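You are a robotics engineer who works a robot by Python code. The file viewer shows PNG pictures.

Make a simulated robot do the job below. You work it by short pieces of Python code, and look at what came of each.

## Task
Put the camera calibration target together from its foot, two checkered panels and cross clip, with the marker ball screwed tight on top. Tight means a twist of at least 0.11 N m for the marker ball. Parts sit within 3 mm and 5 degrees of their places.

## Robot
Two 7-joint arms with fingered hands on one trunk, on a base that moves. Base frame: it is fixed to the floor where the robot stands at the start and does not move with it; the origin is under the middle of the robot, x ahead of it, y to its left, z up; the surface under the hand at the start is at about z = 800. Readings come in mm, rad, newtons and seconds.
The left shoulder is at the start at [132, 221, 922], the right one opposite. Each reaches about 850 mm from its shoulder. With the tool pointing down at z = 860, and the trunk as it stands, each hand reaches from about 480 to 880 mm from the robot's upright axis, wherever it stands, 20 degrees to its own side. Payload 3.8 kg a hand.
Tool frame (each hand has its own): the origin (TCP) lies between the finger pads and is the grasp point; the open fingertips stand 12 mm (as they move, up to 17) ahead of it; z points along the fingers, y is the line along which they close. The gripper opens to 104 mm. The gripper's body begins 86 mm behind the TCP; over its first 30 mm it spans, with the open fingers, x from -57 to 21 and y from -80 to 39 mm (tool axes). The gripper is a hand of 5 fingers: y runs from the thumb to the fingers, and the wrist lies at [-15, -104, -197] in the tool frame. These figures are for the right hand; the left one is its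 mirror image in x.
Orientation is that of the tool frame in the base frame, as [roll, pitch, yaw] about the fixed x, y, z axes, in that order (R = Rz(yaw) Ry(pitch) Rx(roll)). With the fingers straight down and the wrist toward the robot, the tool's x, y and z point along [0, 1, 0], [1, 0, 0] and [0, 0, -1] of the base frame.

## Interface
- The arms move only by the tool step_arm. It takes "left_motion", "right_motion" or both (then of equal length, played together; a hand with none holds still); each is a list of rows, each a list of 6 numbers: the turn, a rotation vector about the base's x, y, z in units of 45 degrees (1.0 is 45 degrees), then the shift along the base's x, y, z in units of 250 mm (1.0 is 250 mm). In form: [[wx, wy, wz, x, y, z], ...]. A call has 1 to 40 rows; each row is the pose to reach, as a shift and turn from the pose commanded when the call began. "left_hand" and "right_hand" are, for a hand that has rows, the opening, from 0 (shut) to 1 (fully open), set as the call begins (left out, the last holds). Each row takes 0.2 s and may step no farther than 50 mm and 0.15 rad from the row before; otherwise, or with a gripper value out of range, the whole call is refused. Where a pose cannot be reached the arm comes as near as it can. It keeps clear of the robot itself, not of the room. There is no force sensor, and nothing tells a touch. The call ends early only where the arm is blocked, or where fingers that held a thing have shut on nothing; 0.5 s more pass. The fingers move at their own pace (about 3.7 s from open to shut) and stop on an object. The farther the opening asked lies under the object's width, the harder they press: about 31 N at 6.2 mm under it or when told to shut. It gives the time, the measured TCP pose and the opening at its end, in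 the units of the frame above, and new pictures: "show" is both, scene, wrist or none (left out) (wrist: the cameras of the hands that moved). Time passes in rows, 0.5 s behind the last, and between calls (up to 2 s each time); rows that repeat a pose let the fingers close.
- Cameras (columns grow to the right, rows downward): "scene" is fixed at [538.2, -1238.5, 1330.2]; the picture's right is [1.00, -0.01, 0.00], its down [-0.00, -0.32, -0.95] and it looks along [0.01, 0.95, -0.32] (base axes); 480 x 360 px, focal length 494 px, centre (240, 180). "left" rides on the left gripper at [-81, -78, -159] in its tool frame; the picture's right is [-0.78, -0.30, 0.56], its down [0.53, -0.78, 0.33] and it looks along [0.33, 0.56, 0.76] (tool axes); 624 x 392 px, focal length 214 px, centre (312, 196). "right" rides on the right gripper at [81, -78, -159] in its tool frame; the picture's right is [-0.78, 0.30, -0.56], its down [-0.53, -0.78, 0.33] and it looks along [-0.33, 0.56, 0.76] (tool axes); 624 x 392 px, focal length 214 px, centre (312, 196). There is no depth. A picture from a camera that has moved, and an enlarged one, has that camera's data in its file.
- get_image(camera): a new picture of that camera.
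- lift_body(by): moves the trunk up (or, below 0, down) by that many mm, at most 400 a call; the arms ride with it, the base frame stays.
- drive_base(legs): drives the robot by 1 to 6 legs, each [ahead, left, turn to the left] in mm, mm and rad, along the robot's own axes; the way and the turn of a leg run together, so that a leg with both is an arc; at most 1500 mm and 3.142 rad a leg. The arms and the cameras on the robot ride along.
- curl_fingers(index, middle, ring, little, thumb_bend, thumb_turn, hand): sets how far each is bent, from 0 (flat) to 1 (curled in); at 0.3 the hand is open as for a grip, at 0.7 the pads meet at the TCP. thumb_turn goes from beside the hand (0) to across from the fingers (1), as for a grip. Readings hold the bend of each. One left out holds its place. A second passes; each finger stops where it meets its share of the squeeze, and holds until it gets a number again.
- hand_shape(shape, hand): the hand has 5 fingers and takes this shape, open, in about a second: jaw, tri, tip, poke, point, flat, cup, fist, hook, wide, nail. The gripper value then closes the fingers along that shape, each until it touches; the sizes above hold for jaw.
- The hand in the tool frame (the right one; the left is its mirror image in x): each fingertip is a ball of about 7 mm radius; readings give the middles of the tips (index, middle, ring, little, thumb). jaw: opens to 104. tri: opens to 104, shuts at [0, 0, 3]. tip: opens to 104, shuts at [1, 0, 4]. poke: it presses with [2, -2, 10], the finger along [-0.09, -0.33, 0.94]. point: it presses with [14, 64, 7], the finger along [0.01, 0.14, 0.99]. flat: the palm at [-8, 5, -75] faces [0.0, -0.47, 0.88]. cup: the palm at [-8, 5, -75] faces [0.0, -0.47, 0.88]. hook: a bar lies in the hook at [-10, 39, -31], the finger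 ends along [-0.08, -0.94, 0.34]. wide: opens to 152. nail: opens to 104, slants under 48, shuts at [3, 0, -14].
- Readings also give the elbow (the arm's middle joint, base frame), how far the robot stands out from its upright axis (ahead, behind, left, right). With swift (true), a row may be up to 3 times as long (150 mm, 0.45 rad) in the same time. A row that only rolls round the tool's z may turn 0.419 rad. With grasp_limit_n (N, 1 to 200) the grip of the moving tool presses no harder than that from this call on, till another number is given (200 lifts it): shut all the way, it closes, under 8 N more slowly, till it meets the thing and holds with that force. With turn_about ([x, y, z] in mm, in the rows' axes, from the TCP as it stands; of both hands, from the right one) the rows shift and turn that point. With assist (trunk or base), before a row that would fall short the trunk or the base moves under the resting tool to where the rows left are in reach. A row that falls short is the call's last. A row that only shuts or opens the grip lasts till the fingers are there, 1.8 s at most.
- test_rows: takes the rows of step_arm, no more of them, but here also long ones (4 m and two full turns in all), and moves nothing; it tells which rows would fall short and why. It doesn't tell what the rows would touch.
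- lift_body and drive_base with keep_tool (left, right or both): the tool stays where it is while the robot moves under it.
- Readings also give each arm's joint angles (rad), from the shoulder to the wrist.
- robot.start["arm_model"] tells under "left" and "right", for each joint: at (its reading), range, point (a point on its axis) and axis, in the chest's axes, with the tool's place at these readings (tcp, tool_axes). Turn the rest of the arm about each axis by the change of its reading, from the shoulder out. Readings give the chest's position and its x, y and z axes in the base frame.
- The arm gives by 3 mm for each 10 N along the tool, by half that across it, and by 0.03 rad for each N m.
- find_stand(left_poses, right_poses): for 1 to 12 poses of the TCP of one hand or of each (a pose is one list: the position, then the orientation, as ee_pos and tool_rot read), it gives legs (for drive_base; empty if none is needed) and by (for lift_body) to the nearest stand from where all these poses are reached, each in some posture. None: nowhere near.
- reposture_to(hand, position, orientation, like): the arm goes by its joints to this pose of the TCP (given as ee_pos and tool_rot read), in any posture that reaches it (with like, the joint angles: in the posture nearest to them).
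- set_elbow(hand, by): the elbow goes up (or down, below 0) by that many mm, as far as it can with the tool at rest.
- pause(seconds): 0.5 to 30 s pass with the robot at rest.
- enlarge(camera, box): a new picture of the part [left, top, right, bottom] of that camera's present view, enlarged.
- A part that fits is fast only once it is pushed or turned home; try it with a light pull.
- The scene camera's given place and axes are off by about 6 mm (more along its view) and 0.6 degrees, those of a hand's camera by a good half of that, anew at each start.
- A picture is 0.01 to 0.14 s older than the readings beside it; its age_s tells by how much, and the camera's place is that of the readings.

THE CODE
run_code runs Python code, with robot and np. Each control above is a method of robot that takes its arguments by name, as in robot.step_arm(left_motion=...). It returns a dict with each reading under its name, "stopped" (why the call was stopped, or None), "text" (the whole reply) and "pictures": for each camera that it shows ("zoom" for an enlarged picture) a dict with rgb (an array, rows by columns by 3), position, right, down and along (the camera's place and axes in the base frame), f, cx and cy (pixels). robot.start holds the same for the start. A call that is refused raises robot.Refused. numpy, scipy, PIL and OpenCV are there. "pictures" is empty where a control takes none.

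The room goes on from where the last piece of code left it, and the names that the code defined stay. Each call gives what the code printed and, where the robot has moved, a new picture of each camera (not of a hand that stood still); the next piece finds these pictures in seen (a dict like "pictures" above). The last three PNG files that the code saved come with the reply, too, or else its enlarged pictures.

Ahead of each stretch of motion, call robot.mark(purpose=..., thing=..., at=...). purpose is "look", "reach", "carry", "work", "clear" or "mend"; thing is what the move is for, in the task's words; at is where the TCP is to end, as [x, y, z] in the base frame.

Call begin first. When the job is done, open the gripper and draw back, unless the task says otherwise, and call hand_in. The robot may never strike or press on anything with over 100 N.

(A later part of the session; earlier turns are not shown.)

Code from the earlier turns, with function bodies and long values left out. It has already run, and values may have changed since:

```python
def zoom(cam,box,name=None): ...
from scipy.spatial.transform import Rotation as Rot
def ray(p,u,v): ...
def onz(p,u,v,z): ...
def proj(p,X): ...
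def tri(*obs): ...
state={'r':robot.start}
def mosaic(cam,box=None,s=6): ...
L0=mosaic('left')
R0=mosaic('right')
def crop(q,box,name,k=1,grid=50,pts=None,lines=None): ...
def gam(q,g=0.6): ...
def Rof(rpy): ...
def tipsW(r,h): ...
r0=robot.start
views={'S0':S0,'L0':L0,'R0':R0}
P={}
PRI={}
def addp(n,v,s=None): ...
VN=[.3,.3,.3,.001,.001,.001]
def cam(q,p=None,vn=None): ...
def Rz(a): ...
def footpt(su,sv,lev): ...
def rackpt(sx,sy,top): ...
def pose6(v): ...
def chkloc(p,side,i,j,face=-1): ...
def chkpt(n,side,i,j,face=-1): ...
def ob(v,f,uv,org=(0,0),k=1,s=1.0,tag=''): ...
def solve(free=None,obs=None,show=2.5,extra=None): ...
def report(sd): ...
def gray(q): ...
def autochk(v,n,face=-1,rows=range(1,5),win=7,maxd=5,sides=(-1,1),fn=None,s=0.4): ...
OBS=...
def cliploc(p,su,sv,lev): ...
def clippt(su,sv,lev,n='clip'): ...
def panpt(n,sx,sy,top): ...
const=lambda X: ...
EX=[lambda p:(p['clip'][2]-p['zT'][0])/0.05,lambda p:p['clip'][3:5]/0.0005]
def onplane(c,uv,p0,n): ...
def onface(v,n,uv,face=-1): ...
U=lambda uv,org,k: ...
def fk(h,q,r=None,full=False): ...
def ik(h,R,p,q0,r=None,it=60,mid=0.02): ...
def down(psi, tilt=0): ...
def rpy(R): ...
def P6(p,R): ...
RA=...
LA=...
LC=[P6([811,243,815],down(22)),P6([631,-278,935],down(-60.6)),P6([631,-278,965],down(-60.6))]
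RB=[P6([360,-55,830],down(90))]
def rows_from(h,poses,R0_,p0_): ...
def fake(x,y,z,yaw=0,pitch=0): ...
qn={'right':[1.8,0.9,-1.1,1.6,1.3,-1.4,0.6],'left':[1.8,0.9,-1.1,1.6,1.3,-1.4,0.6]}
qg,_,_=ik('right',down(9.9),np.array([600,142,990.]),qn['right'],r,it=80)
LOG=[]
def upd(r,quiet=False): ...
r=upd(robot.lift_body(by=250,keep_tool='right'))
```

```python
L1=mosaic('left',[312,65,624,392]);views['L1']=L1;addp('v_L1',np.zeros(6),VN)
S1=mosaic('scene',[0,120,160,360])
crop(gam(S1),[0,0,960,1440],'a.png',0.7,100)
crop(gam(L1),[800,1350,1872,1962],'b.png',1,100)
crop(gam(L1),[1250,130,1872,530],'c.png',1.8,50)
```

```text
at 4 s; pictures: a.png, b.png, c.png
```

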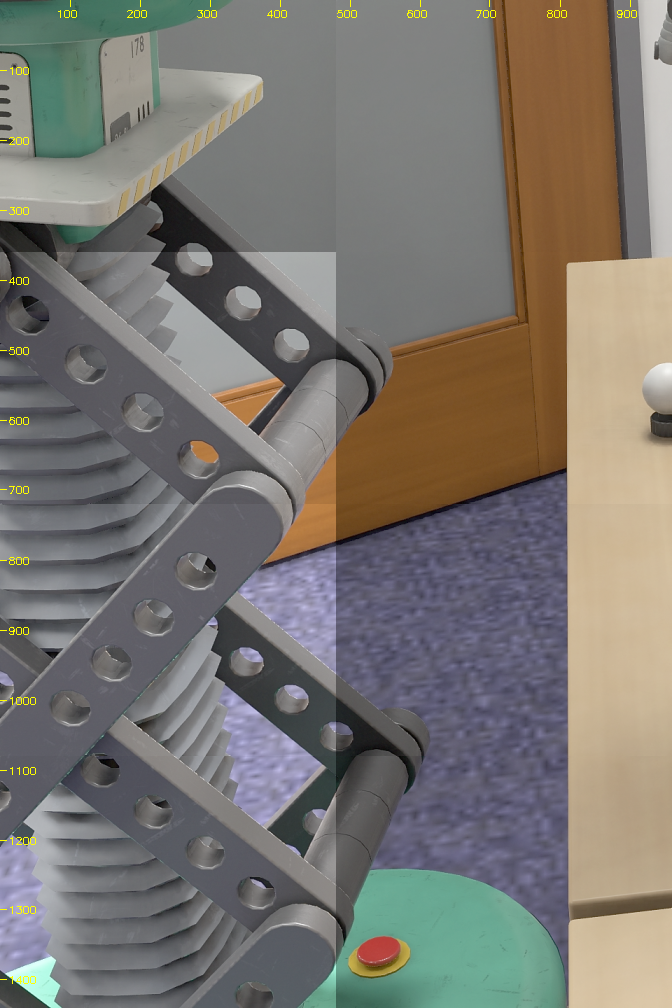

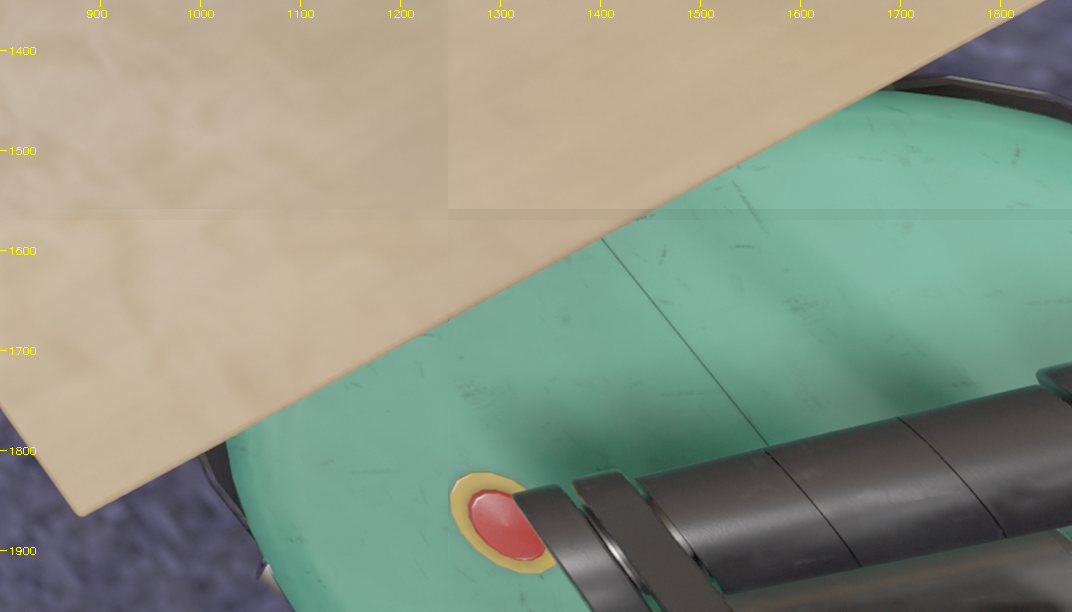

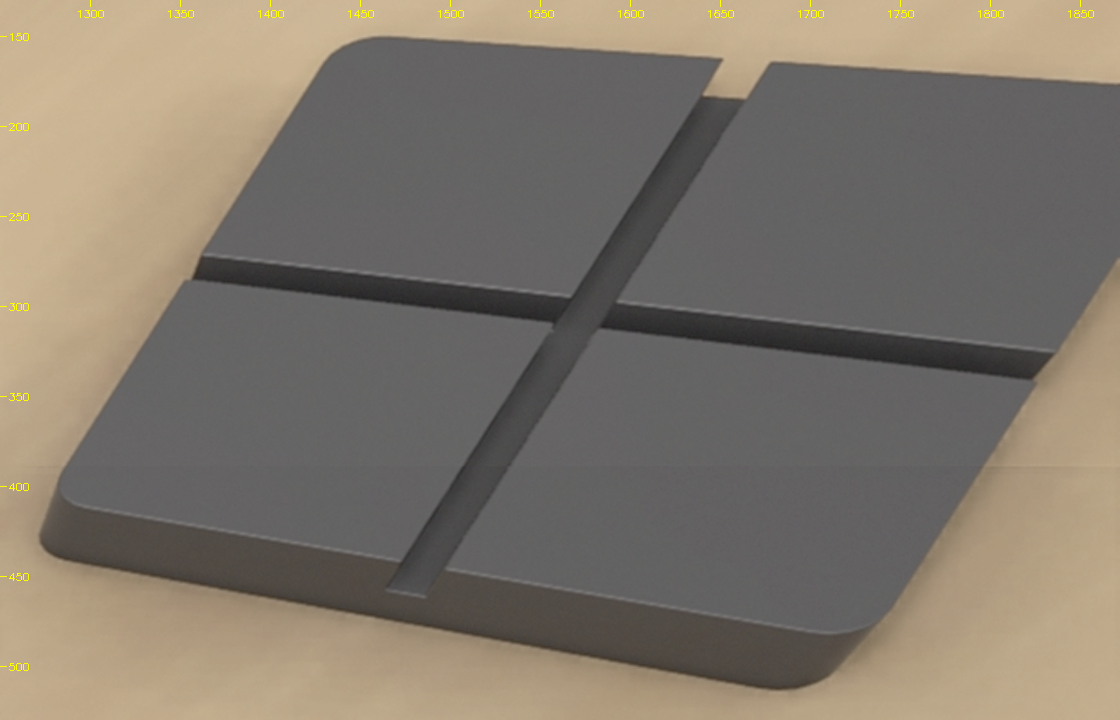

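```python
for key,uv in {(1,-2,0):(723,59),(-1,-2,0):(770,62),(1,-2,1):(702,96),(-1,-2,1):(746,99),(2,-1,0):(202,253),(2,1,0):(185,279),(-2,-1,0):(1057,351),(-2,1,0):(1036,381),(1,2,0):(404,561),(-1,2,0):(445,567),(1,2,1):(385,591),(-1,2,1):(426,597),(1,-1,0):(574,296),(-1,-1,0):(617,301),(-1,1,0):(598,328),(1,1,0):(554,323)}.items(): ob('L1',footpt(*key),uv,(1250,130),1.8,0.8,'foot%s'%(key,))
for n in('pA','pB'):
    o=autochk('L1',n,win=4,maxd=4);print(len(o));OBS+=o
sd=solve(extra=EX);report(sd)
c1=cam(S1);cl=cam('L1')
# bar: seam at y~+27 and y~-27
for nm,uv,y in(('front far',(392/0.7,368/0.7),88),('front near',(292/.7,512/.7),-92),('low far',(430/.7,742/.7),88),('plate',(263/.7,82/.7),140)):
    print(nm,onplane(c1,uv,np.array([0,y,0]),np.array([0,1,0])))
print(tri((c1,383/.7,345/.7),(cl,1312,1843)))
print('table corner',onz(cl,878,1868,801),onz(cl,1845,1350,801))
print('R panels ball, L clip',robot.find_stand(right_poses=RA+RB,left_poses=LC)['text'])
print('R panels',robot.find_stand(right_poses=RA)['text'])
print('R panels+ball',robot.find_stand(right_poses=RA+RB)['text'])
print('L clip',robot.find_stand(left_poses=LC)['text'])
print('L panels+clip',robot.find_stand(left_poses=LA+LC)['text'])
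```

```text
24
9
rms 0.6260042126733987
  big L1 foot(1, 2, 1) [-0.11 -2.19]
c_scene [-3.3965  1.9675  4.8281 -0.0028  0.0153 -0.0004] +- [2.1784 1.44   3.576  0.0011 0.0017 0.0011]
c_left [ 3.8049  0.9863 -0.0534  0.0009 -0.0031  0.001 ] +- [1.8709 1.6089 1.2149 0.0015 0.0015 0.0019]
c_right [-1.06    2.6677  0.418   0.0011 -0.0036 -0.0009] +- [2.0177 1.1776 0.9546 0.0018 0.0018 0.0018]
zT [804.5287] +- [1.1587]
foot [ 629.5796 -277.1598    0.5135] +- [0.8349 2.2922 0.002 ]
footd [64.0441 22.1622  3.4144 11.7273] +- [0.166  0.533  0.0365 0.132 ]
rack [562.4688 151.0965   0.1735] +- [0.8002 2.4463 0.0023]
rackd [53.9864 88.7706 28.618 ] +- [0.2015 0.2721 0.3688]
pA [596.4905 157.0085 928.5876   0.0014   0.0009   0.1739] +- [0.7871 2.4192 0.8915 0.0014 0.0017 0.0019]
pB [528.2037 144.9959 928.7135   0.002    0.0001   0.1741] +- [0.7348 2.3956 0.8859 0.0014 0.0016 0.0019]
chk [ 7.9373 16.8072  4.0658 16.7963] +- [0.0384 0.0436 0.1686 0.0484]
pand [79.1966  2.9235] +- [0.2169 0.1097]
clip [809.3536 240.4784 804.5282  -0.      -0.       0.3838] +- [1.2025 2.6192 1.1601 0.0005 0.0005 0.0049]
clipd [20.5895 21.158   3.215  13.2383  8.2577] +- [0.1088 0.2281 0.1222 0.2345 0.4378]
cham [0.8954 2.194 ] +- [0.1528 0.1699]
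front far [152.6   88.   787.45]
front near [136.36 -92.   767.61]
low far [153.38  88.   493.83]
plate [ 70.13 140.   974.76]
(array([177.21, 120.13, 785.54]), array([38.19, 38.19]))
table corner [239.8  259.11 801.  ] [300.46 -85.61 801.  ]
R panels ball, L clip legs: None
by: None
R panels legs: [[0.0, 0.0, 0.262]]
by: -100.0
R panels+ball legs: [[0.0, 0.0, 0.262]]
by: -100.0
L clip legs: [[75.0, -75.0, 0.0], [0.0, 0.0, -0.262]]
by: -200.0
L panels+clip legs: [[150.0, -225.0, 0.0]]
by: -200.0
at 4 s; pictures: scene
```

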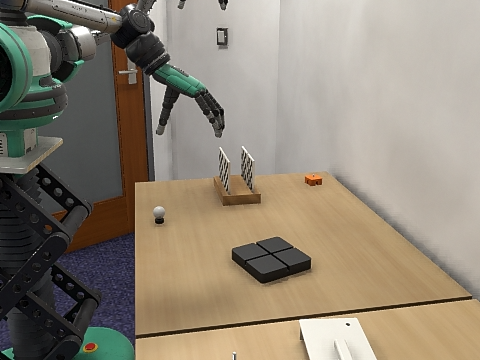

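```python
RC=[P6([811,243,815],down(22)),P6([631,-278,960],down(29.4))]
print('R panels+clip',robot.find_stand(right_poses=RA+RC)['text'])
print('R panels+clip+ball',robot.find_stand(right_poses=RA+RC+[P6([360,-55,830],down(130))])['text'])
print('R clip',robot.find_stand(right_poses=RC)['text'])
print('estop',tri((c1,379/.7,952/.7),(cl,1312,1873)))
for z in(150,220):
    print([onz(cl,*uv,z)[:2] for uv in((1000,1805),(1060,1920),(1700,1432),(1760,1425),(1870,1450))])
    print([onz(cam('R0'),*(np.array(uv)*6),z)[:2] for uv in((112,333),(135,345),(138,365),(125,390))])
crop(gam(R0),[0,1800,2200,2352],'a.png',0.55,200)
crop(gam(L0),[1400,1400,3744,2352],'b.png',0.5,200)
crop(gam(L1),[0,600,1872,1962],'c.png',0.6,200)
```

```text
R panels+clip legs: [[0.0, 75.0, 0.0], [0.0, 0.0, 0.524]]
by: -200.0
R panels+clip+ball legs: [[0.0, -75.0, 0.0], [0.0, 0.0, 1.571]]
by: 0.0
R clip legs: [[75.0, -75.0, 0.0], [0.0, 0.0, 1.047]]
by: -200.0
estop (array([ 82.74, 132.5 , 277.81]), array([2.25, 2.25]))
[array([117.2 , 278.93]), array([ 53.07, 284.1 ]), array([ 201.68, -204.79]), array([ 196.63, -231.  ]), array([ 171.25, -262.69])]
[array([ 217.32, -137.95]), array([ 204.2 , -222.97]), array([ 156.  , -267.76]), array([  89.05, -274.48])]
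[array([131.28, 271.37]), array([ 70.49, 276.27]), array([ 211.35, -187.14]), array([ 206.57, -211.98]), array([ 182.52, -242.02])]
[array([ 227.67, -140.46]), array([ 215.38, -220.08]), array([ 170.25, -262.02]), array([ 107.55, -268.31])]
at 4 s; pictures: scene, a.png, b.png, c.png
```

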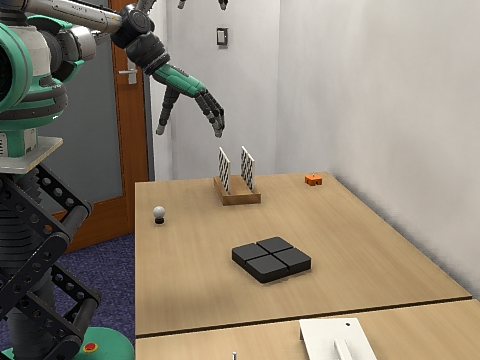

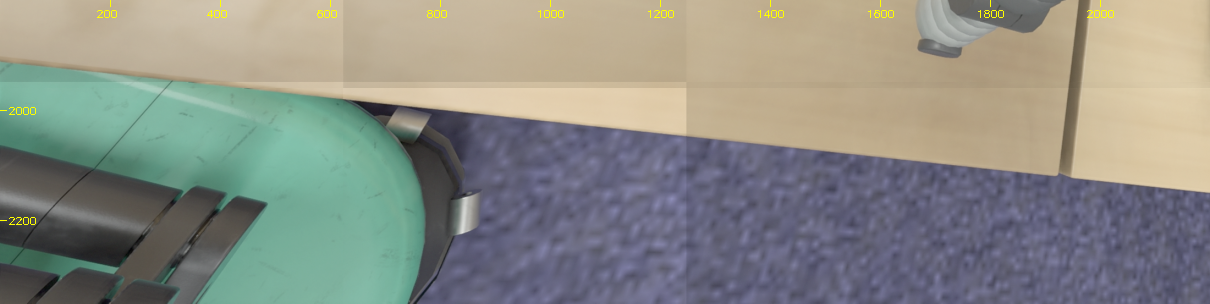

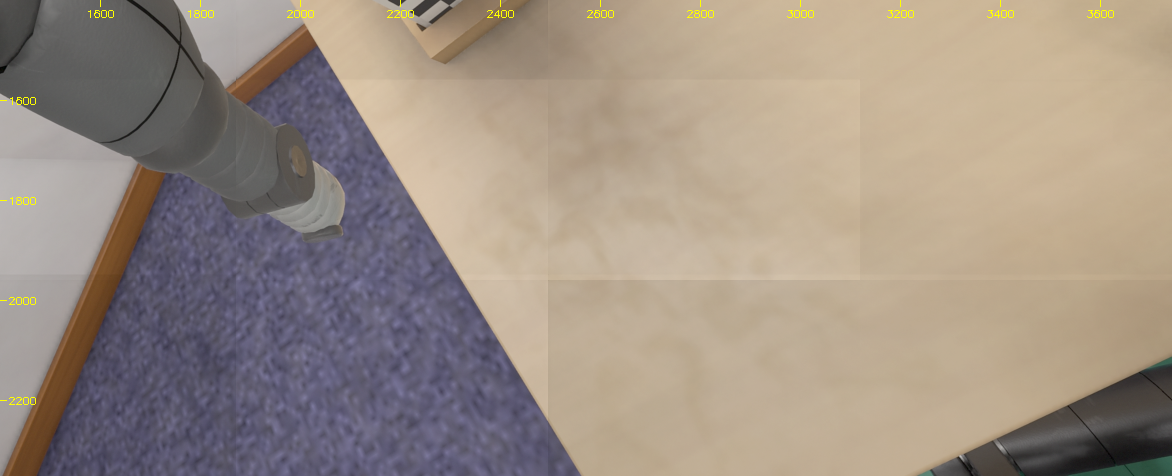

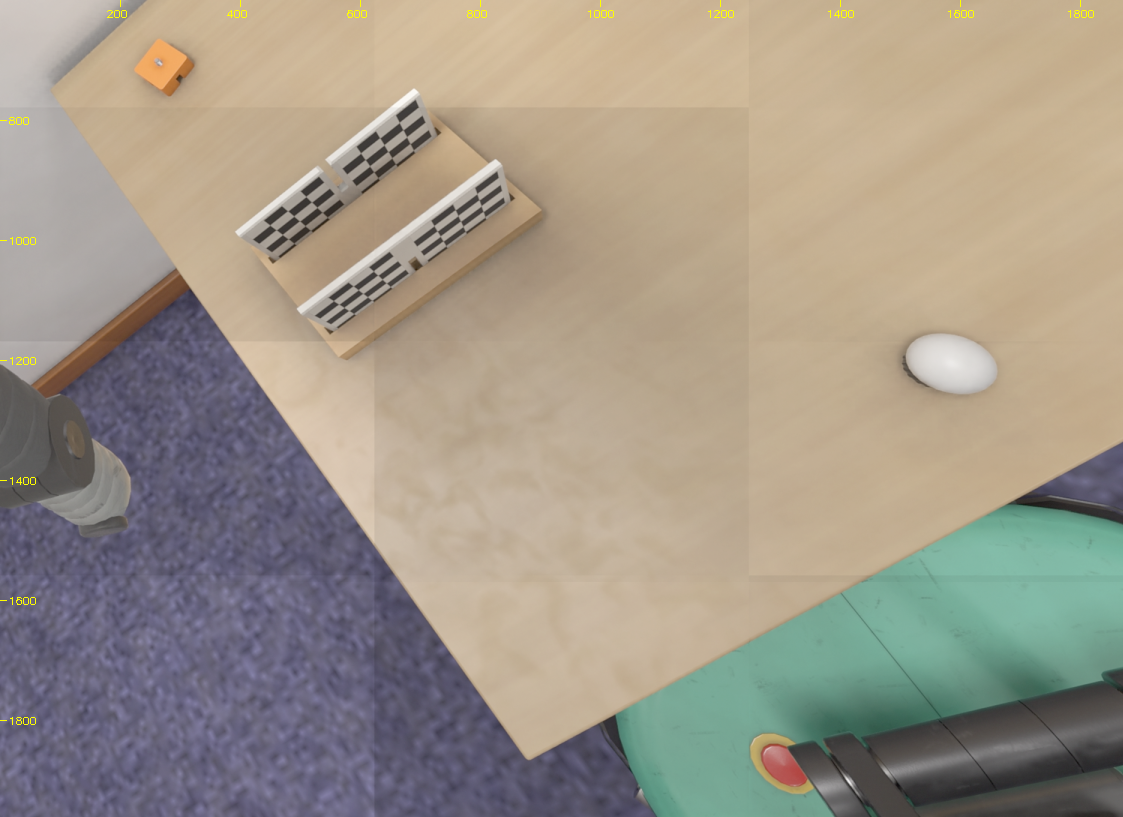

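```python
r=upd(robot.drive_base(legs=[[96,-81,0.11]]));print(r['text'])
print('R panels',robot.find_stand(right_poses=RA)['text'])
for p,psi in(([600,142,912],9.9),([595,125,1010],9.9),([640,-295,917],29.4),([612,-290,1045],-60.6)):
    q,ep,er=ik('right',down(psi),np.array(p,float),qn['right'],it=80);print(p,psi,q,ep,fk('right',q,full=True)[2][3])
    print(robot.test_rows(right_motion=rows_from('right',[(p,down(psi))],Rof(r['right_tool_rot']),np.array(r['right_ee_pos'])))['text'].split('\n')[0])
```

```text
time: 6.2
left_ee_pos: [540.5, 190.9, 1336.8]
left_tool_rot: [-3.138, 0.0, 1.68]
left_gripper_width: 103.9
left_shape: jaw
left_bend: [0.3, 0.3, 0.3, 0.3, 0.3, 0.97]
left_fingertips: [[-5.1, 58.3, 3.0], [11.0, 59.1, 3.6], [28.4, 59.4, -1.1], [43.1, 57.1, -18.6], [-0.3, -59.1, 2.0]]
left_joint angles: [1.871, 0.773, -0.84, 1.665, 1.288, -2.009, 0.717]
left_elbow: [299.8, 357.6, 1282.3]
right_ee_pos: [585.2, -282.6, 1094.8]
right_tool_rot: [-3.14, 0.0, 1.681]
right_gripper_width: 103.9
right_shape: jaw
right_bend: [0.3, 0.3, 0.3, 0.3, 0.3, 0.97]
right_fingertips: [[6.0, 57.9, 3.7], [-11.9, 59.5, 3.7], [-28.5, 59.3, -0.3], [-42.5, 57.3, -19.7], [0.3, -58.7, 2.0]]
right_joint angles: [-0.152, 2.126, 0.326, 2.197, 1.508, -0.869, 0.981]
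right_elbow: [245.1, -525.9, 1365.0]
trunk travel left (down, up): [-287.0, 169.0]
robot x, y, heading: [100.8, -77.4, 0.112]
stands out: [544.0, 391.0, 489.0, 544.0]
chest position: [91.5, -77.3, 1216.2]
chest axes: [[0.9911, 0.1092, -0.0767], [-0.1095, 0.994, 0.0], [0.0762, 0.0084, 0.9971]]
R panels legs: []
by: -100.0
[600, 142, 912] 9.9 [ 1.38 -0.08 -1.57  1.24  0.68 -1.33  1.36] 3.639754730461873e-13 [ 426.39 -210.52 1137.47]
right hand would fall short: row 1 (row 1: joint 1, 2 at its end (1 is at the shoulder); short by 223.0 mm and 0.017 rad; another posture of the arm reaches the last pose; with assist the robot looks for a place from which the rows are in reach)
[595, 125, 1010] 9.9 [ 1.63  0.   -1.57  1.4   0.92 -1.42  1.38] 3.7517733012589603e-13 [ 442.31 -232.82 1208.92]
right hand would fall short: row 1 (row 1: joint 1, 2 at its end (1 is at the shoulder); short by 180.0 mm and 0.017 rad; another posture of the arm reaches the last pose; with assist the robot looks for a place from which the rows are in reach)
[640, -295, 917] 29.4 [ 1.12  1.25 -1.25  1.86  1.21 -0.81  0.27] 2.0495186137532011e-13 [ 290.64 -547.96 1161.93]
every row is in reach
[612, -290, 1045] -60.6 [ 2.12  0.87 -2.04  1.93  1.28 -1.74  2.14] 2.5421149729252077e-13 [ 367.98 -477.   1296.02]
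every row is in reach
at 6 s; pictures: scene, right, left
```

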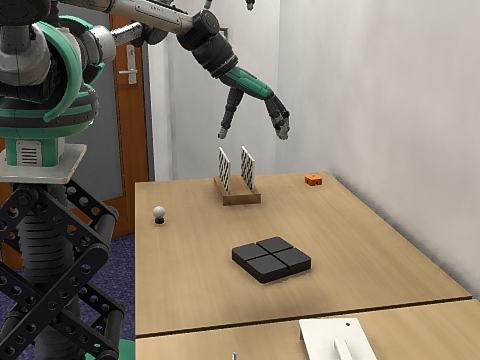

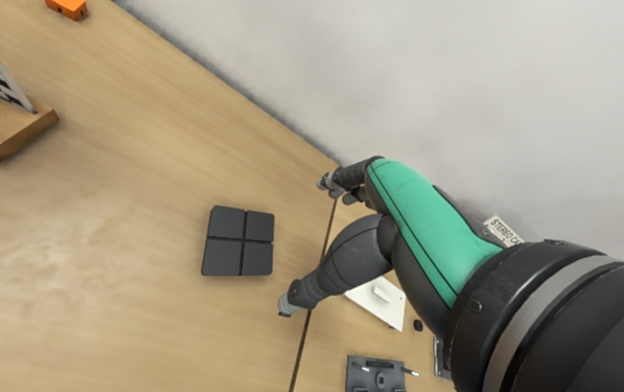

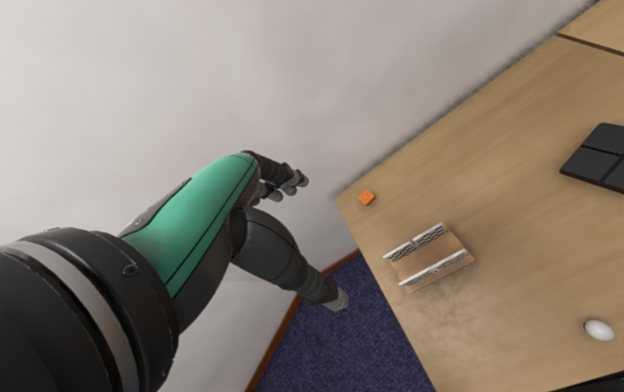

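```python
VN=[.4,.4,.4,.0012,.0012,.0012]
for n in('v_L0','v_R0','v_L1'): PRI[n]=(np.zeros(6),np.array(VN))
def addview(n,c,box):
    views[n]=mosaic(c,box)
    if c!='scene': addp('v_'+n,np.zeros(6),VN)
    return views[n]
addview('R2','right',[186,195,290,285]);addview('R2b','right',[0,0,104,170])
robot.mark(purpose="reach",thing="checkered panel with the slot on top",at=[600,142,912])
r=upd(robot.hand_shape(shape='tri',hand='right'))
def show(r,h='right'):
    print({k:r[k] for k in r if k.startswith(h+'_')},'chest',r['chest position'],'t',r['time'])
show(r)
q=mosaic('scene',[200,60,320,150]);crop(gam(q,.8),[0,0,720,540],'a.png',1.3,0)
crop(gam(views['R2']),[50,30,570,520],'b.png',2,50)
crop(gam(views['R2b'],.8),[0,0,624,1020],'c.png',1,50)
```

```text
{'right_ee_pos': [584.8, -282.5, 1095.0], 'right_tool_rot': [3.141, 0.0, 1.681], 'right_gripper_width': 102.0, 'right_shape': 'tri', 'right_bend': [0.31, 0.3, 0.93, 0.92, 0.3, 0.97], 'right_fingertips': [[8.3, 58.6, 2.8], [-9.0, 58.8, 4.2], [-24.7, -6.9, -51.8], [-36.6, -8.6, -54.5], [0.3, -58.7, 2.0]], 'right_joint angles': [-0.152, 2.126, 0.326, 2.197, 1.506, -0.869, 0.981], 'right_elbow': [245.0, -524.7, 1365.4]} chest [91.2, -77.2, 1216.3] t 7.1
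at 7 s; pictures: scene, a.png, b.png, c.png
```

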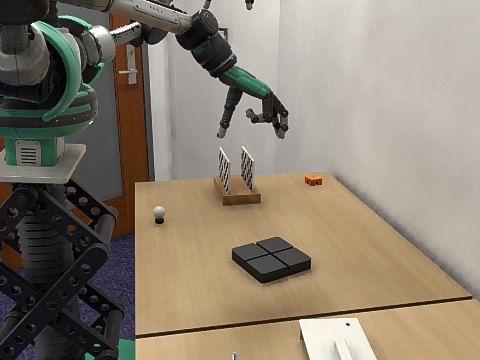

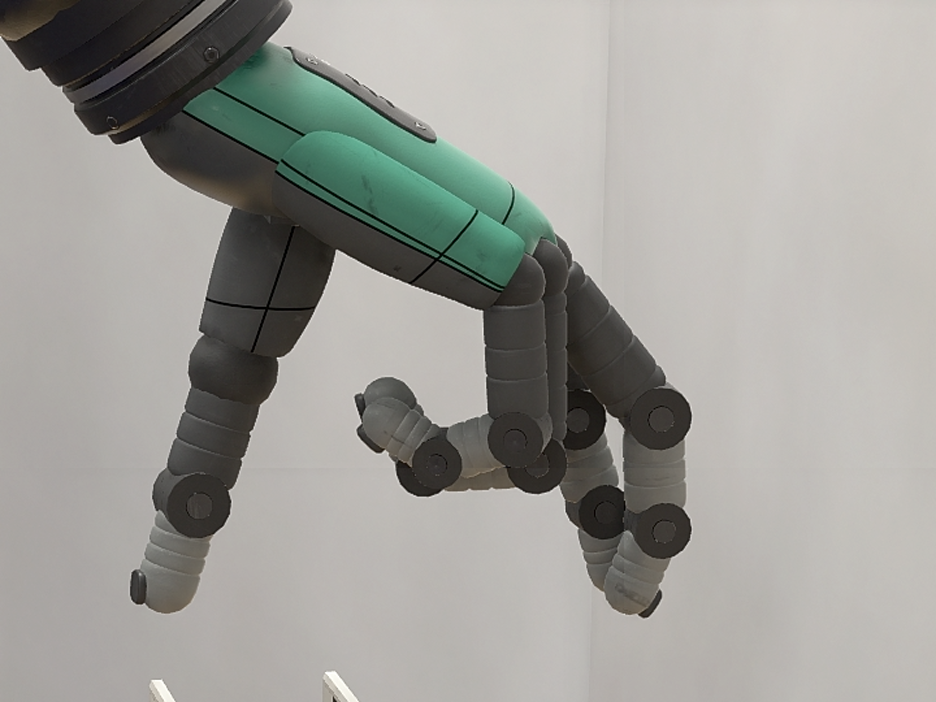

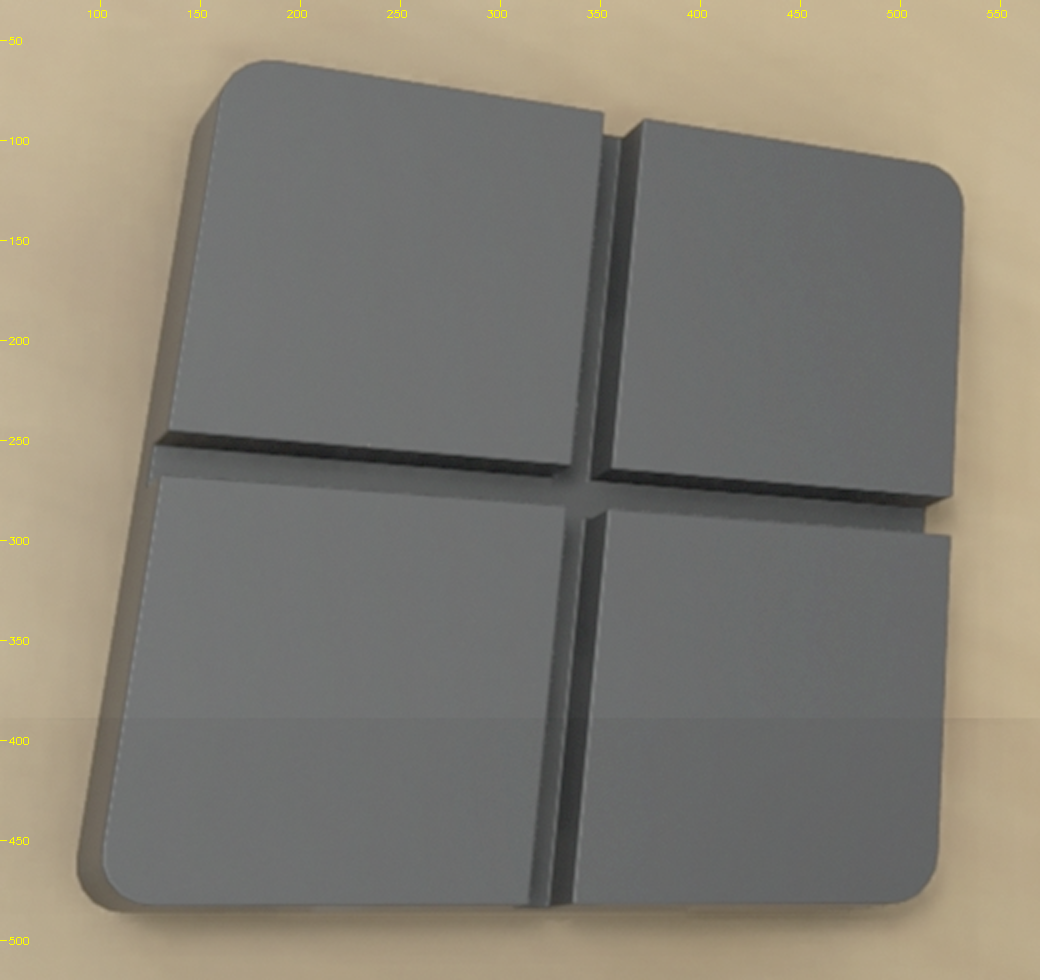

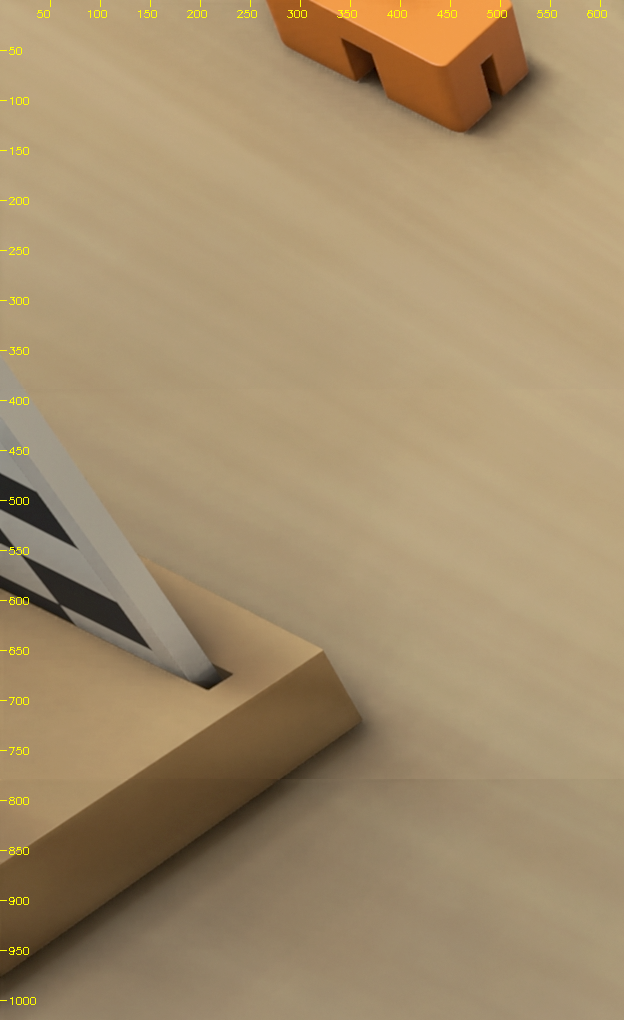

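```python
for key,uv in {(2,1,0):(604,112),(2,-1,0):(645,118),(1,2,0):(169,429),(-1,2,0):(162,476),(1,2,1):(154,445),(1,-2,0):(952,497),(-1,-2,0):(951,536),(-2,1,0):(530,904),(-2,-1,0):(575,904),(1,1,0):(571,465),(1,-1,0):(613,469),(-1,-1,0):(609,510),(-1,1,0):(567,507)}.items(): ob('R2',footpt(*key),uv,(50,30),2,0.7,'foot%s'%(key,))
off=np.array([views['R2']['cx']-views['R2b']['cx'],views['R2']['cy']-views['R2b']['cy']])
ob('R2',rackpt(1,-1,1),(324,651),off,1,1.5,'rack');ob('R2',rackpt(1,-1,0),(362,719),off,1,1.5,'rack')
for key,uv in {(-2,1,'s'):(341,38),(-2,-1,'s'):(371,53),(-2,1,'b'):(359,81),(-2,-1,'b'):(389,97),(-1,-2,'s'):(480,66),(1,-2,'s'):(491,56),(-1,-2,'b'):(492,107),(1,-2,'b'):(503,97)}.items(): ob('R2',clippt(*key),uv,off,1,1.3,'clip%s'%(key,))
P.pop('v_R2b');PRI.pop('v_R2b')
sd=solve(extra=EX);report(sd)
RA_,tA=pose6(P['pA']);psiA=np.degrees(P['pA'][5])
gA=tA+RA_@np.array([0,-18,-14]);print(gA)
pre=gA+[0,0,85]
qg,_,_=ik('right',down(psiA),pre,qn['right'],it=80)
q=np.array(state['r']['right_joint angles'])
for s in np.linspace(0,1,9): print(fk('right',q+(qg-q)*s)[1],end=' ')
robot.mark(purpose="reach",thing="checkered panel with the slot on top",at=[float(x) for x in gA])
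r=upd(robot.reposture_to(hand='right',position=[float(x) for x in pre],orientation=[float(x) for x in rpy(down(psiA))],like=[float(x) for x in qg]));show(r)
```

```text
rms 0.6025267120042197
  big L1 foot(1, 2, 1) [-0.11 -2.19]
c_scene [-3.9188  1.9601  0.8014 -0.0033  0.0161 -0.0005] +- [2.1428 1.4113 3.7609 0.0011 0.0017 0.0011]
c_left [ 2.8181  1.5867  0.0699  0.0025 -0.0024  0.001 ] +- [1.8204 1.5578 1.2332 0.0016 0.0016 0.002 ]
c_right [-1.7173  2.4876 -0.3799  0.0007 -0.0032 -0.0007] +- [1.9784 1.1624 0.8905 0.0016 0.0018 0.0017]
zT [803.6341] +- [1.1604]
foot [ 630.1825 -278.1075    0.5124] +- [0.8423 2.1877 0.0019]
footd [64.2643 22.3645  3.4349 11.7654] +- [0.1773 0.5292 0.0315 0.1293]
rack [563.216  151.4752   0.1728] +- [0.7901 2.2766 0.0022]
rackd [54.1559 88.9818 28.6609] +- [0.1894 0.2842 0.338 ]
pA [597.2437 157.4289 928.0461   0.0006  -0.0001   0.1729] +- [0.7881 2.255  0.8869 0.0013 0.0017 0.0019]
pB [528.7659 145.4603 928.1727   0.0012  -0.0008   0.173 ] +- [0.7242 2.2391 0.8775 0.0013 0.0016 0.0019]
chk [ 7.961  16.8456  4.0929 16.8532] +- [0.039  0.0466 0.1678 0.0508]
pand [79.3865  2.9322] +- [0.2321 0.1083]
clip [810.8698 240.8389 803.6329  -0.      -0.       0.3821] +- [1.2403 2.4301 1.1616 0.0005 0.0005 0.0046]
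clipd [20.6095 21.2735  3.2475 13.3858  8.2747] +- [0.099  0.2168 0.091  0.1854 0.4431]
cham [0.9019 2.2217] +- [0.1511 0.1692]
[600.34 139.71 914.04]
[ 583.29 -283.13 1095.5 ] [ 612.41 -363.51 1093.42] [ 629.46 -392.02 1051.78] [ 648.46 -354.69  997.53] [ 665.27 -261.25  958.7 ] [ 667.23 -138.91  946.96] [649.16 -19.17 955.82] [621.12  75.6  973.71] [600.34 139.71 999.04] {'right_ee_pos': [600.7, 140.5, 998.7], 'right_tool_rot': [3.141, 0.0, 1.742], 'right_gripper_width': 102.1, 'right_shape': 'tri', 'right_bend': [0.31, 0.3, 0.95, 0.96, 0.3, 0.97], 'right_fingertips': [[8.3, 58.6, 2.8], [-9.0, 58.8, 4.2], [-25.2, -7.6, -55.8], [-36.0, -7.9, -61.7], [0.1, -60.7, 1.3]], 'right_joint angles': [1.55, -0.052, -1.508, 1.318, 0.833, -1.443, 1.332], 'right_elbow': [437.3, -219.7, 1184.9]} chest [93.7, -75.7, 1215.2] t 11.2
at 11 s; pictures: scene, right
```

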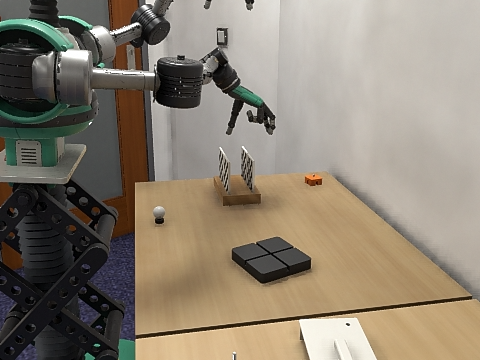

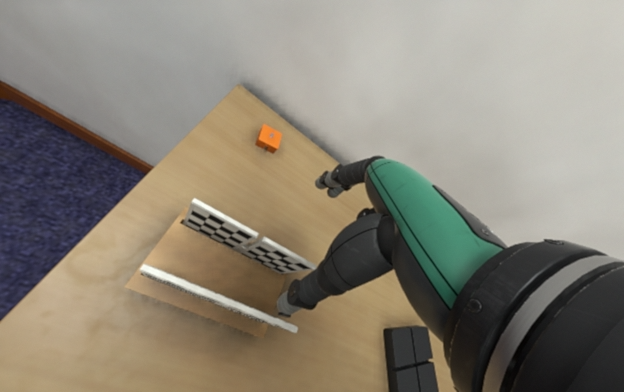

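```python
addview('R3','right',[120,115,432,375])
o=autochk('R3','pA',win=5,maxd=12);print(len(o))
def fingerobs(v):
    pass
q=views['R3'];c=cam('R3')
pts=[proj(c,chkpt('pA',s,i,j)(P)) for s in(-1,1) for i in(1,2,3) for j in(1,2,3,4)]
crop(q,[0,450,1200,1400],'a.png',1,100,pts=pts)
crop(gam(q,.8),[790,30,990,250],'b.png',4.5,20)
addview('S3','scene',[215,90,295,150]);views['S3']['r']=state['r']
crop(gam(views['S3'],.8),[40,100,400,300],'c.png',3,20,pts=proj(cam('S3'),tipsW(state['r'],'right')))
```

```text
16
at 11 s; pictures: a.png, b.png, c.png
```

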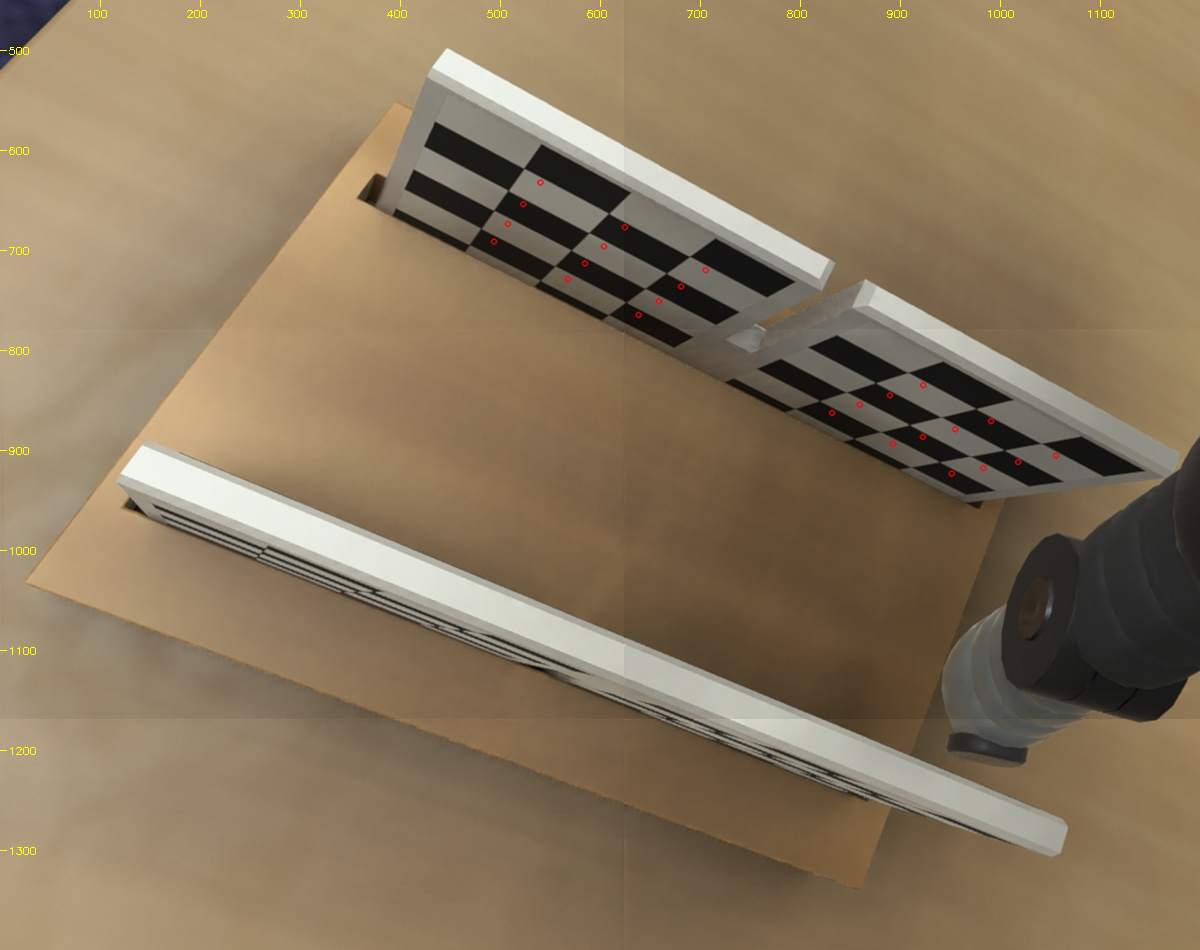

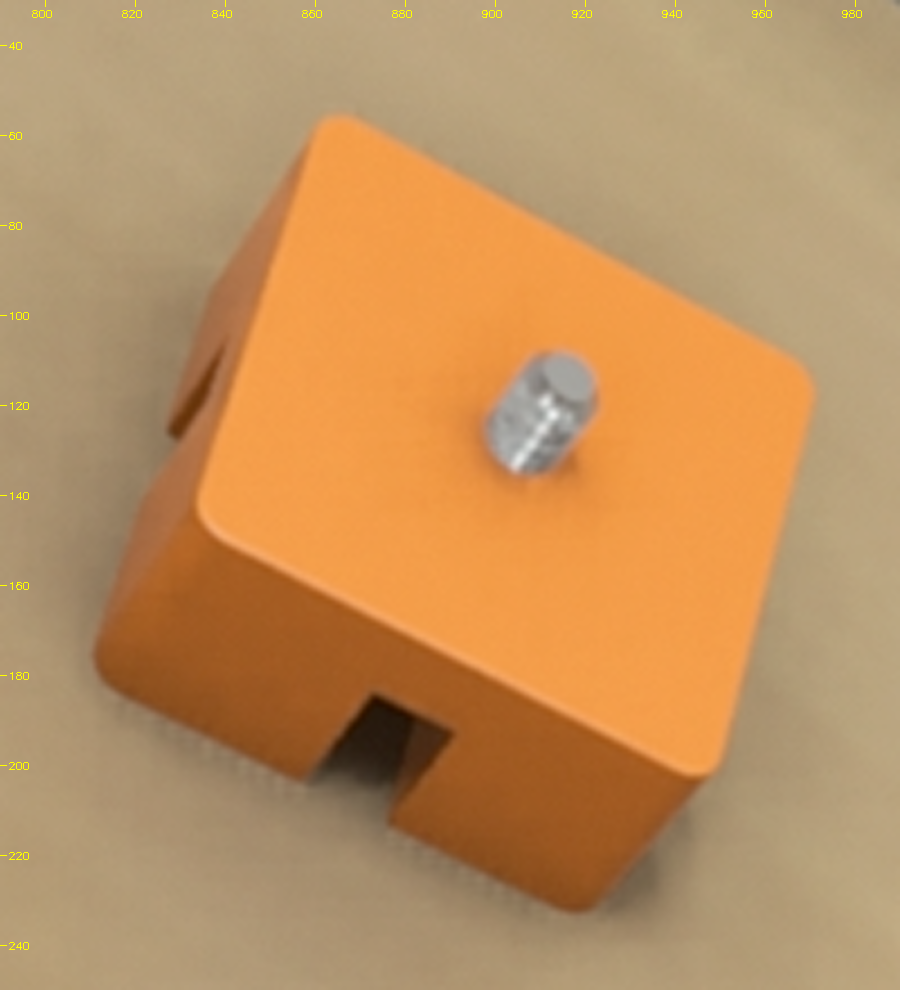

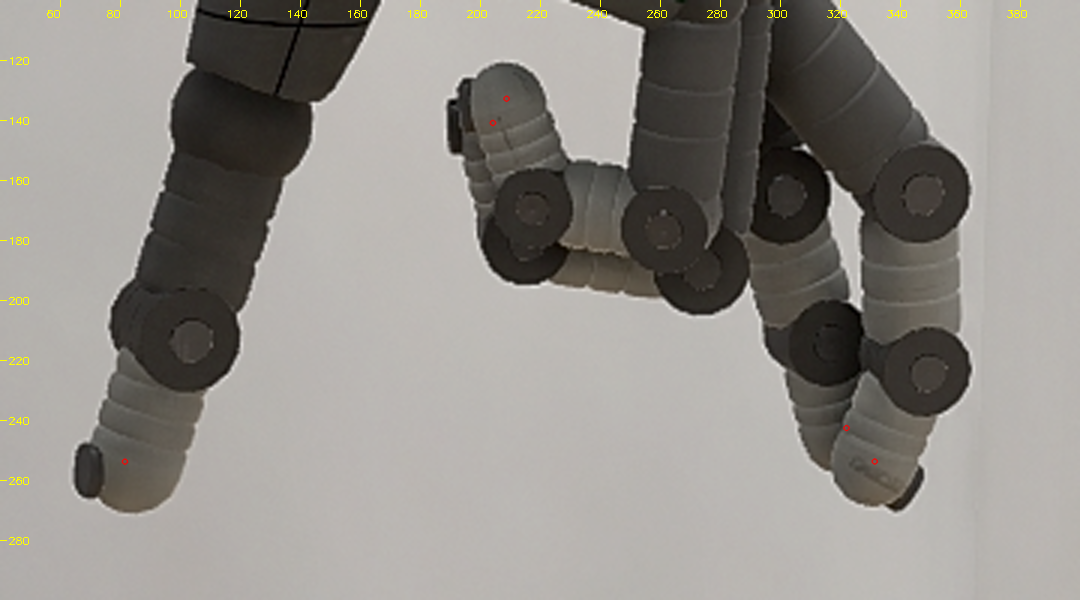

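```python
for key,uv in {('pB',1,1,1):(143,445),('pB',-1,1,1):(118,474),('pB',1,-1,1):(1068,828),('pB',-1,-1,1):(1059,853),('pA',1,1,1):(447,48),('pA',-1,1,1):(431,68)}.items(): ob('R3',panpt(*key),uv,(0,450),1,1.5,'pan%s'%(key,))
for key,uv in {(-1,1,1):(25,583),(1,1,1):(397,101),(-1,-1,1):(859,889)}.items(): ob('R3',rackpt(*key),uv,(0,450),1,1.5,'rack%s'%(key,))
for key,uv in {(-2,1,'s'):(373,692),(-2,-1,'s'):(455,732),(-2,1,'b'):(306,784),(-2,-1,'b'):(388,824),(2,2,'t'):(324,102),(2,-2,'t'):(822,370),(-2,-2,'t'):(714,788),(-2,2,'t'):(192,524),(0,0,'S'):(565,377),(0,0,'t'):(525,432)}.items(): ob('R3',clippt(*key),uv,(790,30),4.5,0.7,'clip%s'%(key,))
tw=tipsW(state['r'],'right')
for i,uv in((4,(133,463)),(1,(873,464)),(3,(509,101))): ob('S3',const(tw[i]),uv,(40,100),3,2.5,'tip')
sd=solve(extra=EX)
o=autochk('R3','pA',win=5,maxd=4);print(len(o));OBS+=o
sd=solve(extra=EX);report(sd)
for n in P:
    if n.startswith('v_'): print(n,P[n][:3],P[n][3:]*1000)
```

```text
rms 0.6280719387790632
  big L1 foot(1, 2, 1) [ 0.03 -2.32]
  big R3 clip(0, 0, 't') [-1.1   2.47]
24
rms 0.6045305085461279
  big L1 foot(1, 2, 1) [ 0.03 -2.34]
  big R3 clip(0, 0, 't') [-1.09  2.52]
c_scene [-2.4914  2.5342 -5.5348 -0.0033  0.015  -0.001 ] +- [1.6002 1.2989 2.9005 0.001  0.0012 0.001 ]
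c_left [ 0.3021  3.2292 -1.1519  0.002  -0.0018 -0.0003] +- [1.5368 1.3738 1.1061 0.0013 0.0015 0.0018]
c_right [-0.2016  2.3099 -1.5992 -0.0002 -0.0055 -0.0028] +- [1.6886 1.1075 0.6091 0.0013 0.0013 0.0013]
zT [801.9105] +- [0.837]
foot [ 630.9687 -278.6765    0.5138] +- [0.6714 1.9814 0.0013]
footd [64.6751 22.6641  3.4566 11.8186] +- [0.117  0.4548 0.0309 0.1275]
rack [563.0065 153.6698   0.1741] +- [0.5399 1.973  0.0016]
rackd [54.5793 89.5095 28.8948] +- [0.1376 0.1633 0.315 ]
pA [597.3451 159.8263 927.0088  -0.0001   0.0005   0.1743] +- [0.5134 1.9572 0.6766 0.0011 0.0013 0.0013]
pB [528.4934 147.7167 927.126    0.0005   0.0006   0.1741] +- [0.4966 1.9344 0.6712 0.0012 0.0014 0.0013]
chk [ 7.9909 16.9645  4.0694 16.9428] +- [0.0303 0.0255 0.137  0.0368]
pand [79.9086  3.0565] +- [0.1257 0.0783]
clip [812.1337 244.0003 801.9091  -0.0001  -0.       0.389 ] +- [0.7645 2.1038 0.8378 0.0005 0.0005 0.0032]
clipd [20.8115 21.4328  3.2871 13.4502  8.4605] +- [0.071  0.1823 0.0731 0.1676 0.3067]
cham [0.9877 2.2219] +- [0.1045 0.1675]
v_L0 [ 1.78 -0.76  0.38] [-0.49 -2.21  2.59]
v_R0 [ 0.13  0.32 -0.11] [0.69 2.31 0.45]
v_L1 [-1.71  0.92 -0.4 ] [ 0.61  1.96 -2.65]
v_R2 [-0.86 -0.48  0.25] [ 0.86 -0.64  0.52]
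v_R3 [ 0.55  0.15 -0.15] [-1.89 -1.59 -1.24]
at 11 s; pictures: none, as the robot has not moved
```

```python
from scipy.spatial.transform import Slerp
from scipy.ndimage import gaussian_filter1d
for n in('v_L0','v_L1'): PRI[n]=(np.zeros(6),np.array([1,1,1,.003,.003,.003]))
VN=[.5,.5,.5,.0015,.0015,.0015]
for n in('v_R0','v_R2','v_R3'): PRI[n]=(np.zeros(6),np.array(VN))
sd=solve(extra=EX);report(sd)
CMD={'right':(pre.copy(),down(psiA)),'left':(np.array(state['r']['left_ee_pos']),Rof(state['r']['left_tool_rot']))}
def meas(h,r=None):
    r=r or state['r'];return np.array(r[h+'_ee_pos']),Rof(r[h+'_tool_rot'])
def path(h,wps,vmax=40,wmax=0.13,n=None,blend=15,start=None):
    ps=[start or CMD[h]]+[(np.array(p,float),R) for p,R in wps]
    d=[max(np.linalg.norm(b[0]-a[0])/vmax,Rot.from_matrix(b[1]@a[1].T).magnitude()/wmax,1e-3) for a,b in zip(ps,ps[1:])]
    s=np.r_[0,np.cumsum(d)];N=400;ss=np.linspace(0,s[-1],N)
    pos=np.stack([np.interp(ss,s,[p[0][k] for p in ps]) for k in range(3)],1)
    if len(wps)>1 and blend:
        sg=blend/vmax/s[-1]*N;m=min(int(4*sg)+1,N-1)
        ext=np.vstack([2*pos[0]-pos[m:0:-1],pos,2*pos[-1]-pos[-2:-m-2:-1]])
        pos=gaussian_filter1d(ext,sg,axis=0)[m:m+N]
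    sl=Slerp(s,Rot.from_matrix([p[1] for p in ps]))
    n=n or max(2,int(np.ceil(s[-1]+2.5)))
    w=np.minimum(1,np.minimum(np.arange(n)+.6,np.arange(n)[::-1]+.6)/2.6);u=np.cumsum(w)/w.sum()*s[-1];u=np.minimum(u,s[-1])
    return [(np.array([np.interp(x,ss,pos[:,k]) for k in range(3)]),sl(x).as_matrix()) for x in u]
def test(h,poses):
    return robot.test_rows(**{h+'_motion':rows_from(h,poses,CMD[h][1],CMD[h][0])})['text'].split('\n')[0]
def play(h,poses,grip=None,check=True,**kw):
    if check:
        t=test(h,poses)
        if 'every row' not in t: raise Exception(t)
    a={h+'_motion':rows_from(h,poses,CMD[h][1],CMD[h][0])}
    if grip is not None: a[h+'_hand']=float(grip)
    r=upd(robot.step_arm(**a,**kw));CMD[h]=poses[-1]
    st(h);return r
def st(h):
    r=state['r'];p,R=meas(h)
    print(h,'t',r['time'],'pos',p,'err',p-CMD[h][0],'rot err mrad',Rot.from_matrix(R@CMD[h][1].T).as_rotvec()*1000,'w',r[h+'_gripper_width'],'\n  tips',[r[h+'_fingertips'][i] for i in(0,1,4)],'q',r[h+'_joint angles'],'chest',r['chest position'])
def mark(purpose,thing,at): robot.mark(purpose=purpose,thing=thing,at=[round(float(x),1) for x in at])
RA_,tA=pose6(P['pA']);psiA=np.degrees(P['pA'][5])
gA=tA+RA_@np.array([0,-18,-14]);print(gA)
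mark('reach','checkered panel with the slot on top',gA)
r=play('right',path('right',[(gA,down(psiA))],n=11),grip=0.3)
```

```text
rms 0.5874609794682242
  big L1 foot(1, 2, 1) [ 0.01 -2.24]
  big R3 clip(0, 0, 't') [-1.09  2.5 ]
c_scene [-1.6277  2.4062 -7.7312 -0.0036  0.0144 -0.0014] +- [1.6991 1.3219 3.0644 0.001  0.0013 0.001 ]
c_left [ 0.249   3.875  -1.1064  0.0024 -0.0019 -0.001 ] +- [1.6109 1.5931 1.2933 0.0022 0.0023 0.0025]
c_right [-0.386   2.3438 -1.7858  0.0005 -0.0049 -0.0031] +- [1.7501 1.1558 0.6537 0.0015 0.0015 0.0014]
zT [801.435] +- [0.8895]
foot [ 631.4539 -278.902     0.5141] +- [0.7014 2.0428 0.0014]
footd [64.8053 22.7114  3.463  11.8305] +- [0.129  0.4643 0.031  0.1266]
rack [563.1058 153.9686   0.1748] +- [0.5525 2.0673 0.0017]
rackd [54.6623 89.6043 28.9302] +- [0.145  0.1796 0.3178]
pA [597.3972 160.1466 926.7511  -0.0003  -0.0004   0.1749] +- [0.5286 2.0498 0.7062 0.0011 0.0014 0.0014]
pB [528.4821 147.9916 926.8414   0.0002  -0.0003   0.1746] +- [0.5076 2.0269 0.7013 0.0012 0.0015 0.0014]
chk [ 7.9984 16.9787  4.0612 16.9713] +- [0.0312 0.0288 0.1373 0.04  ]
pand [79.9681  3.0761] +- [0.1403 0.0788]
clip [812.5581 244.5777 801.4341  -0.0001  -0.       0.3897] +- [0.8158 2.21   0.8903 0.0005 0.0005 0.0033]
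clipd [20.8441 21.4706  3.2912 13.4738  8.4689] +- [0.0733 0.1839 0.0733 0.1681 0.3072]
cham [1.0065 2.2317] +- [0.1047 0.1679]
[600.54 142.42 912.76]
right t 13.7 pos [599.8 143.6 911.5] err [-0.74  1.18 -1.26] rot err mrad [ 0.45 -2.55 -4.67] w 31.8 
  tips [[9.0, 22.7, 4.2], [-8.7, 22.9, 4.1], [0.3, -22.9, 3.0]] q [1.426, -0.077, -1.618, 1.243, 0.731, -1.312, 1.391] chest [93.7, -76.0, 1215.0]
at 14 s; pictures: scene, right
```

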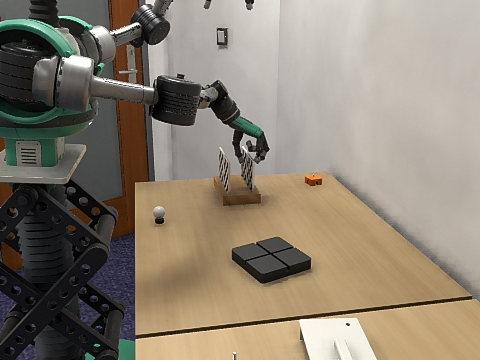

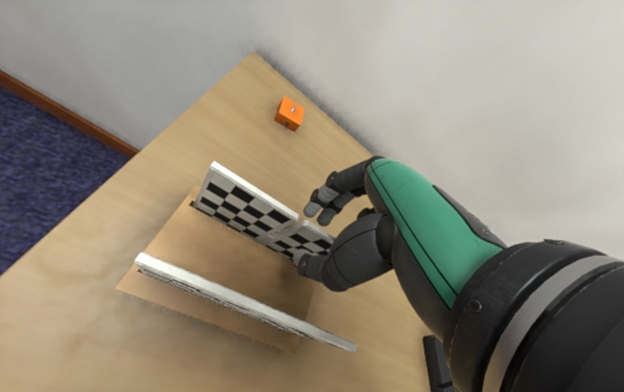

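```python
g=robot.get_image(camera='right');print(g.keys(),g['text']);print(g['pictures']['right']['position'],seen['right']['position'],seen['right']['age_s'])
p,R=meas('right');
CT={}
for h in('left','right'):
    q=robot.start['pictures'][h];p0,R0_=meas(h,robot.start)
    CT[h]=(R0_.T@(q['position']-p0),R0_.T@np.stack([q['right'],q['down'],q['along']],1))
print(p+R@CT['right'][0])
def toolof(q):
    A=np.stack([q['right'],q['down'],q['along']],1);t,C=CT[q['cam']]
    R=Rot.from_matrix(A@C.T).as_matrix();return q['position']-R@t,R
addview('R4','right',[180,90,388,285])
print(toolof(views['R4'])[0],Rot.from_matrix(toolof(views['R4'])[1]@CMD['right'][1].T).as_rotvec()*1000)
q=views['R4'];c=cam('R4')
pts=[proj(c,chkpt('pA',s,i,j)(P)) for s in(-1,1) for i in(1,2,3) for j in(1,2,3,4)]
crop(q,[0,0,1200,1170],'a.png',.9,100,pts=pts)
addview('S4','scene',[205,125,285,185])
crop(gam(views['S4'],.8),[60,0,420,300],'c.png',3,20,pts=proj(cam('S4'),tipsW(state['r'],'right')))
```

```text
dict_keys(['stopped', 'text', 'taken', 'pictures']) taken
[ 510.2  209.4 1071.3] [ 510.2  209.4 1071.3] 0.086
[ 510.41  210.89 1071.43]
[599.89 142.29 911.47] [ 1.55 -4.43 -4.69]
at 14 s; pictures: a.png, c.png
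```

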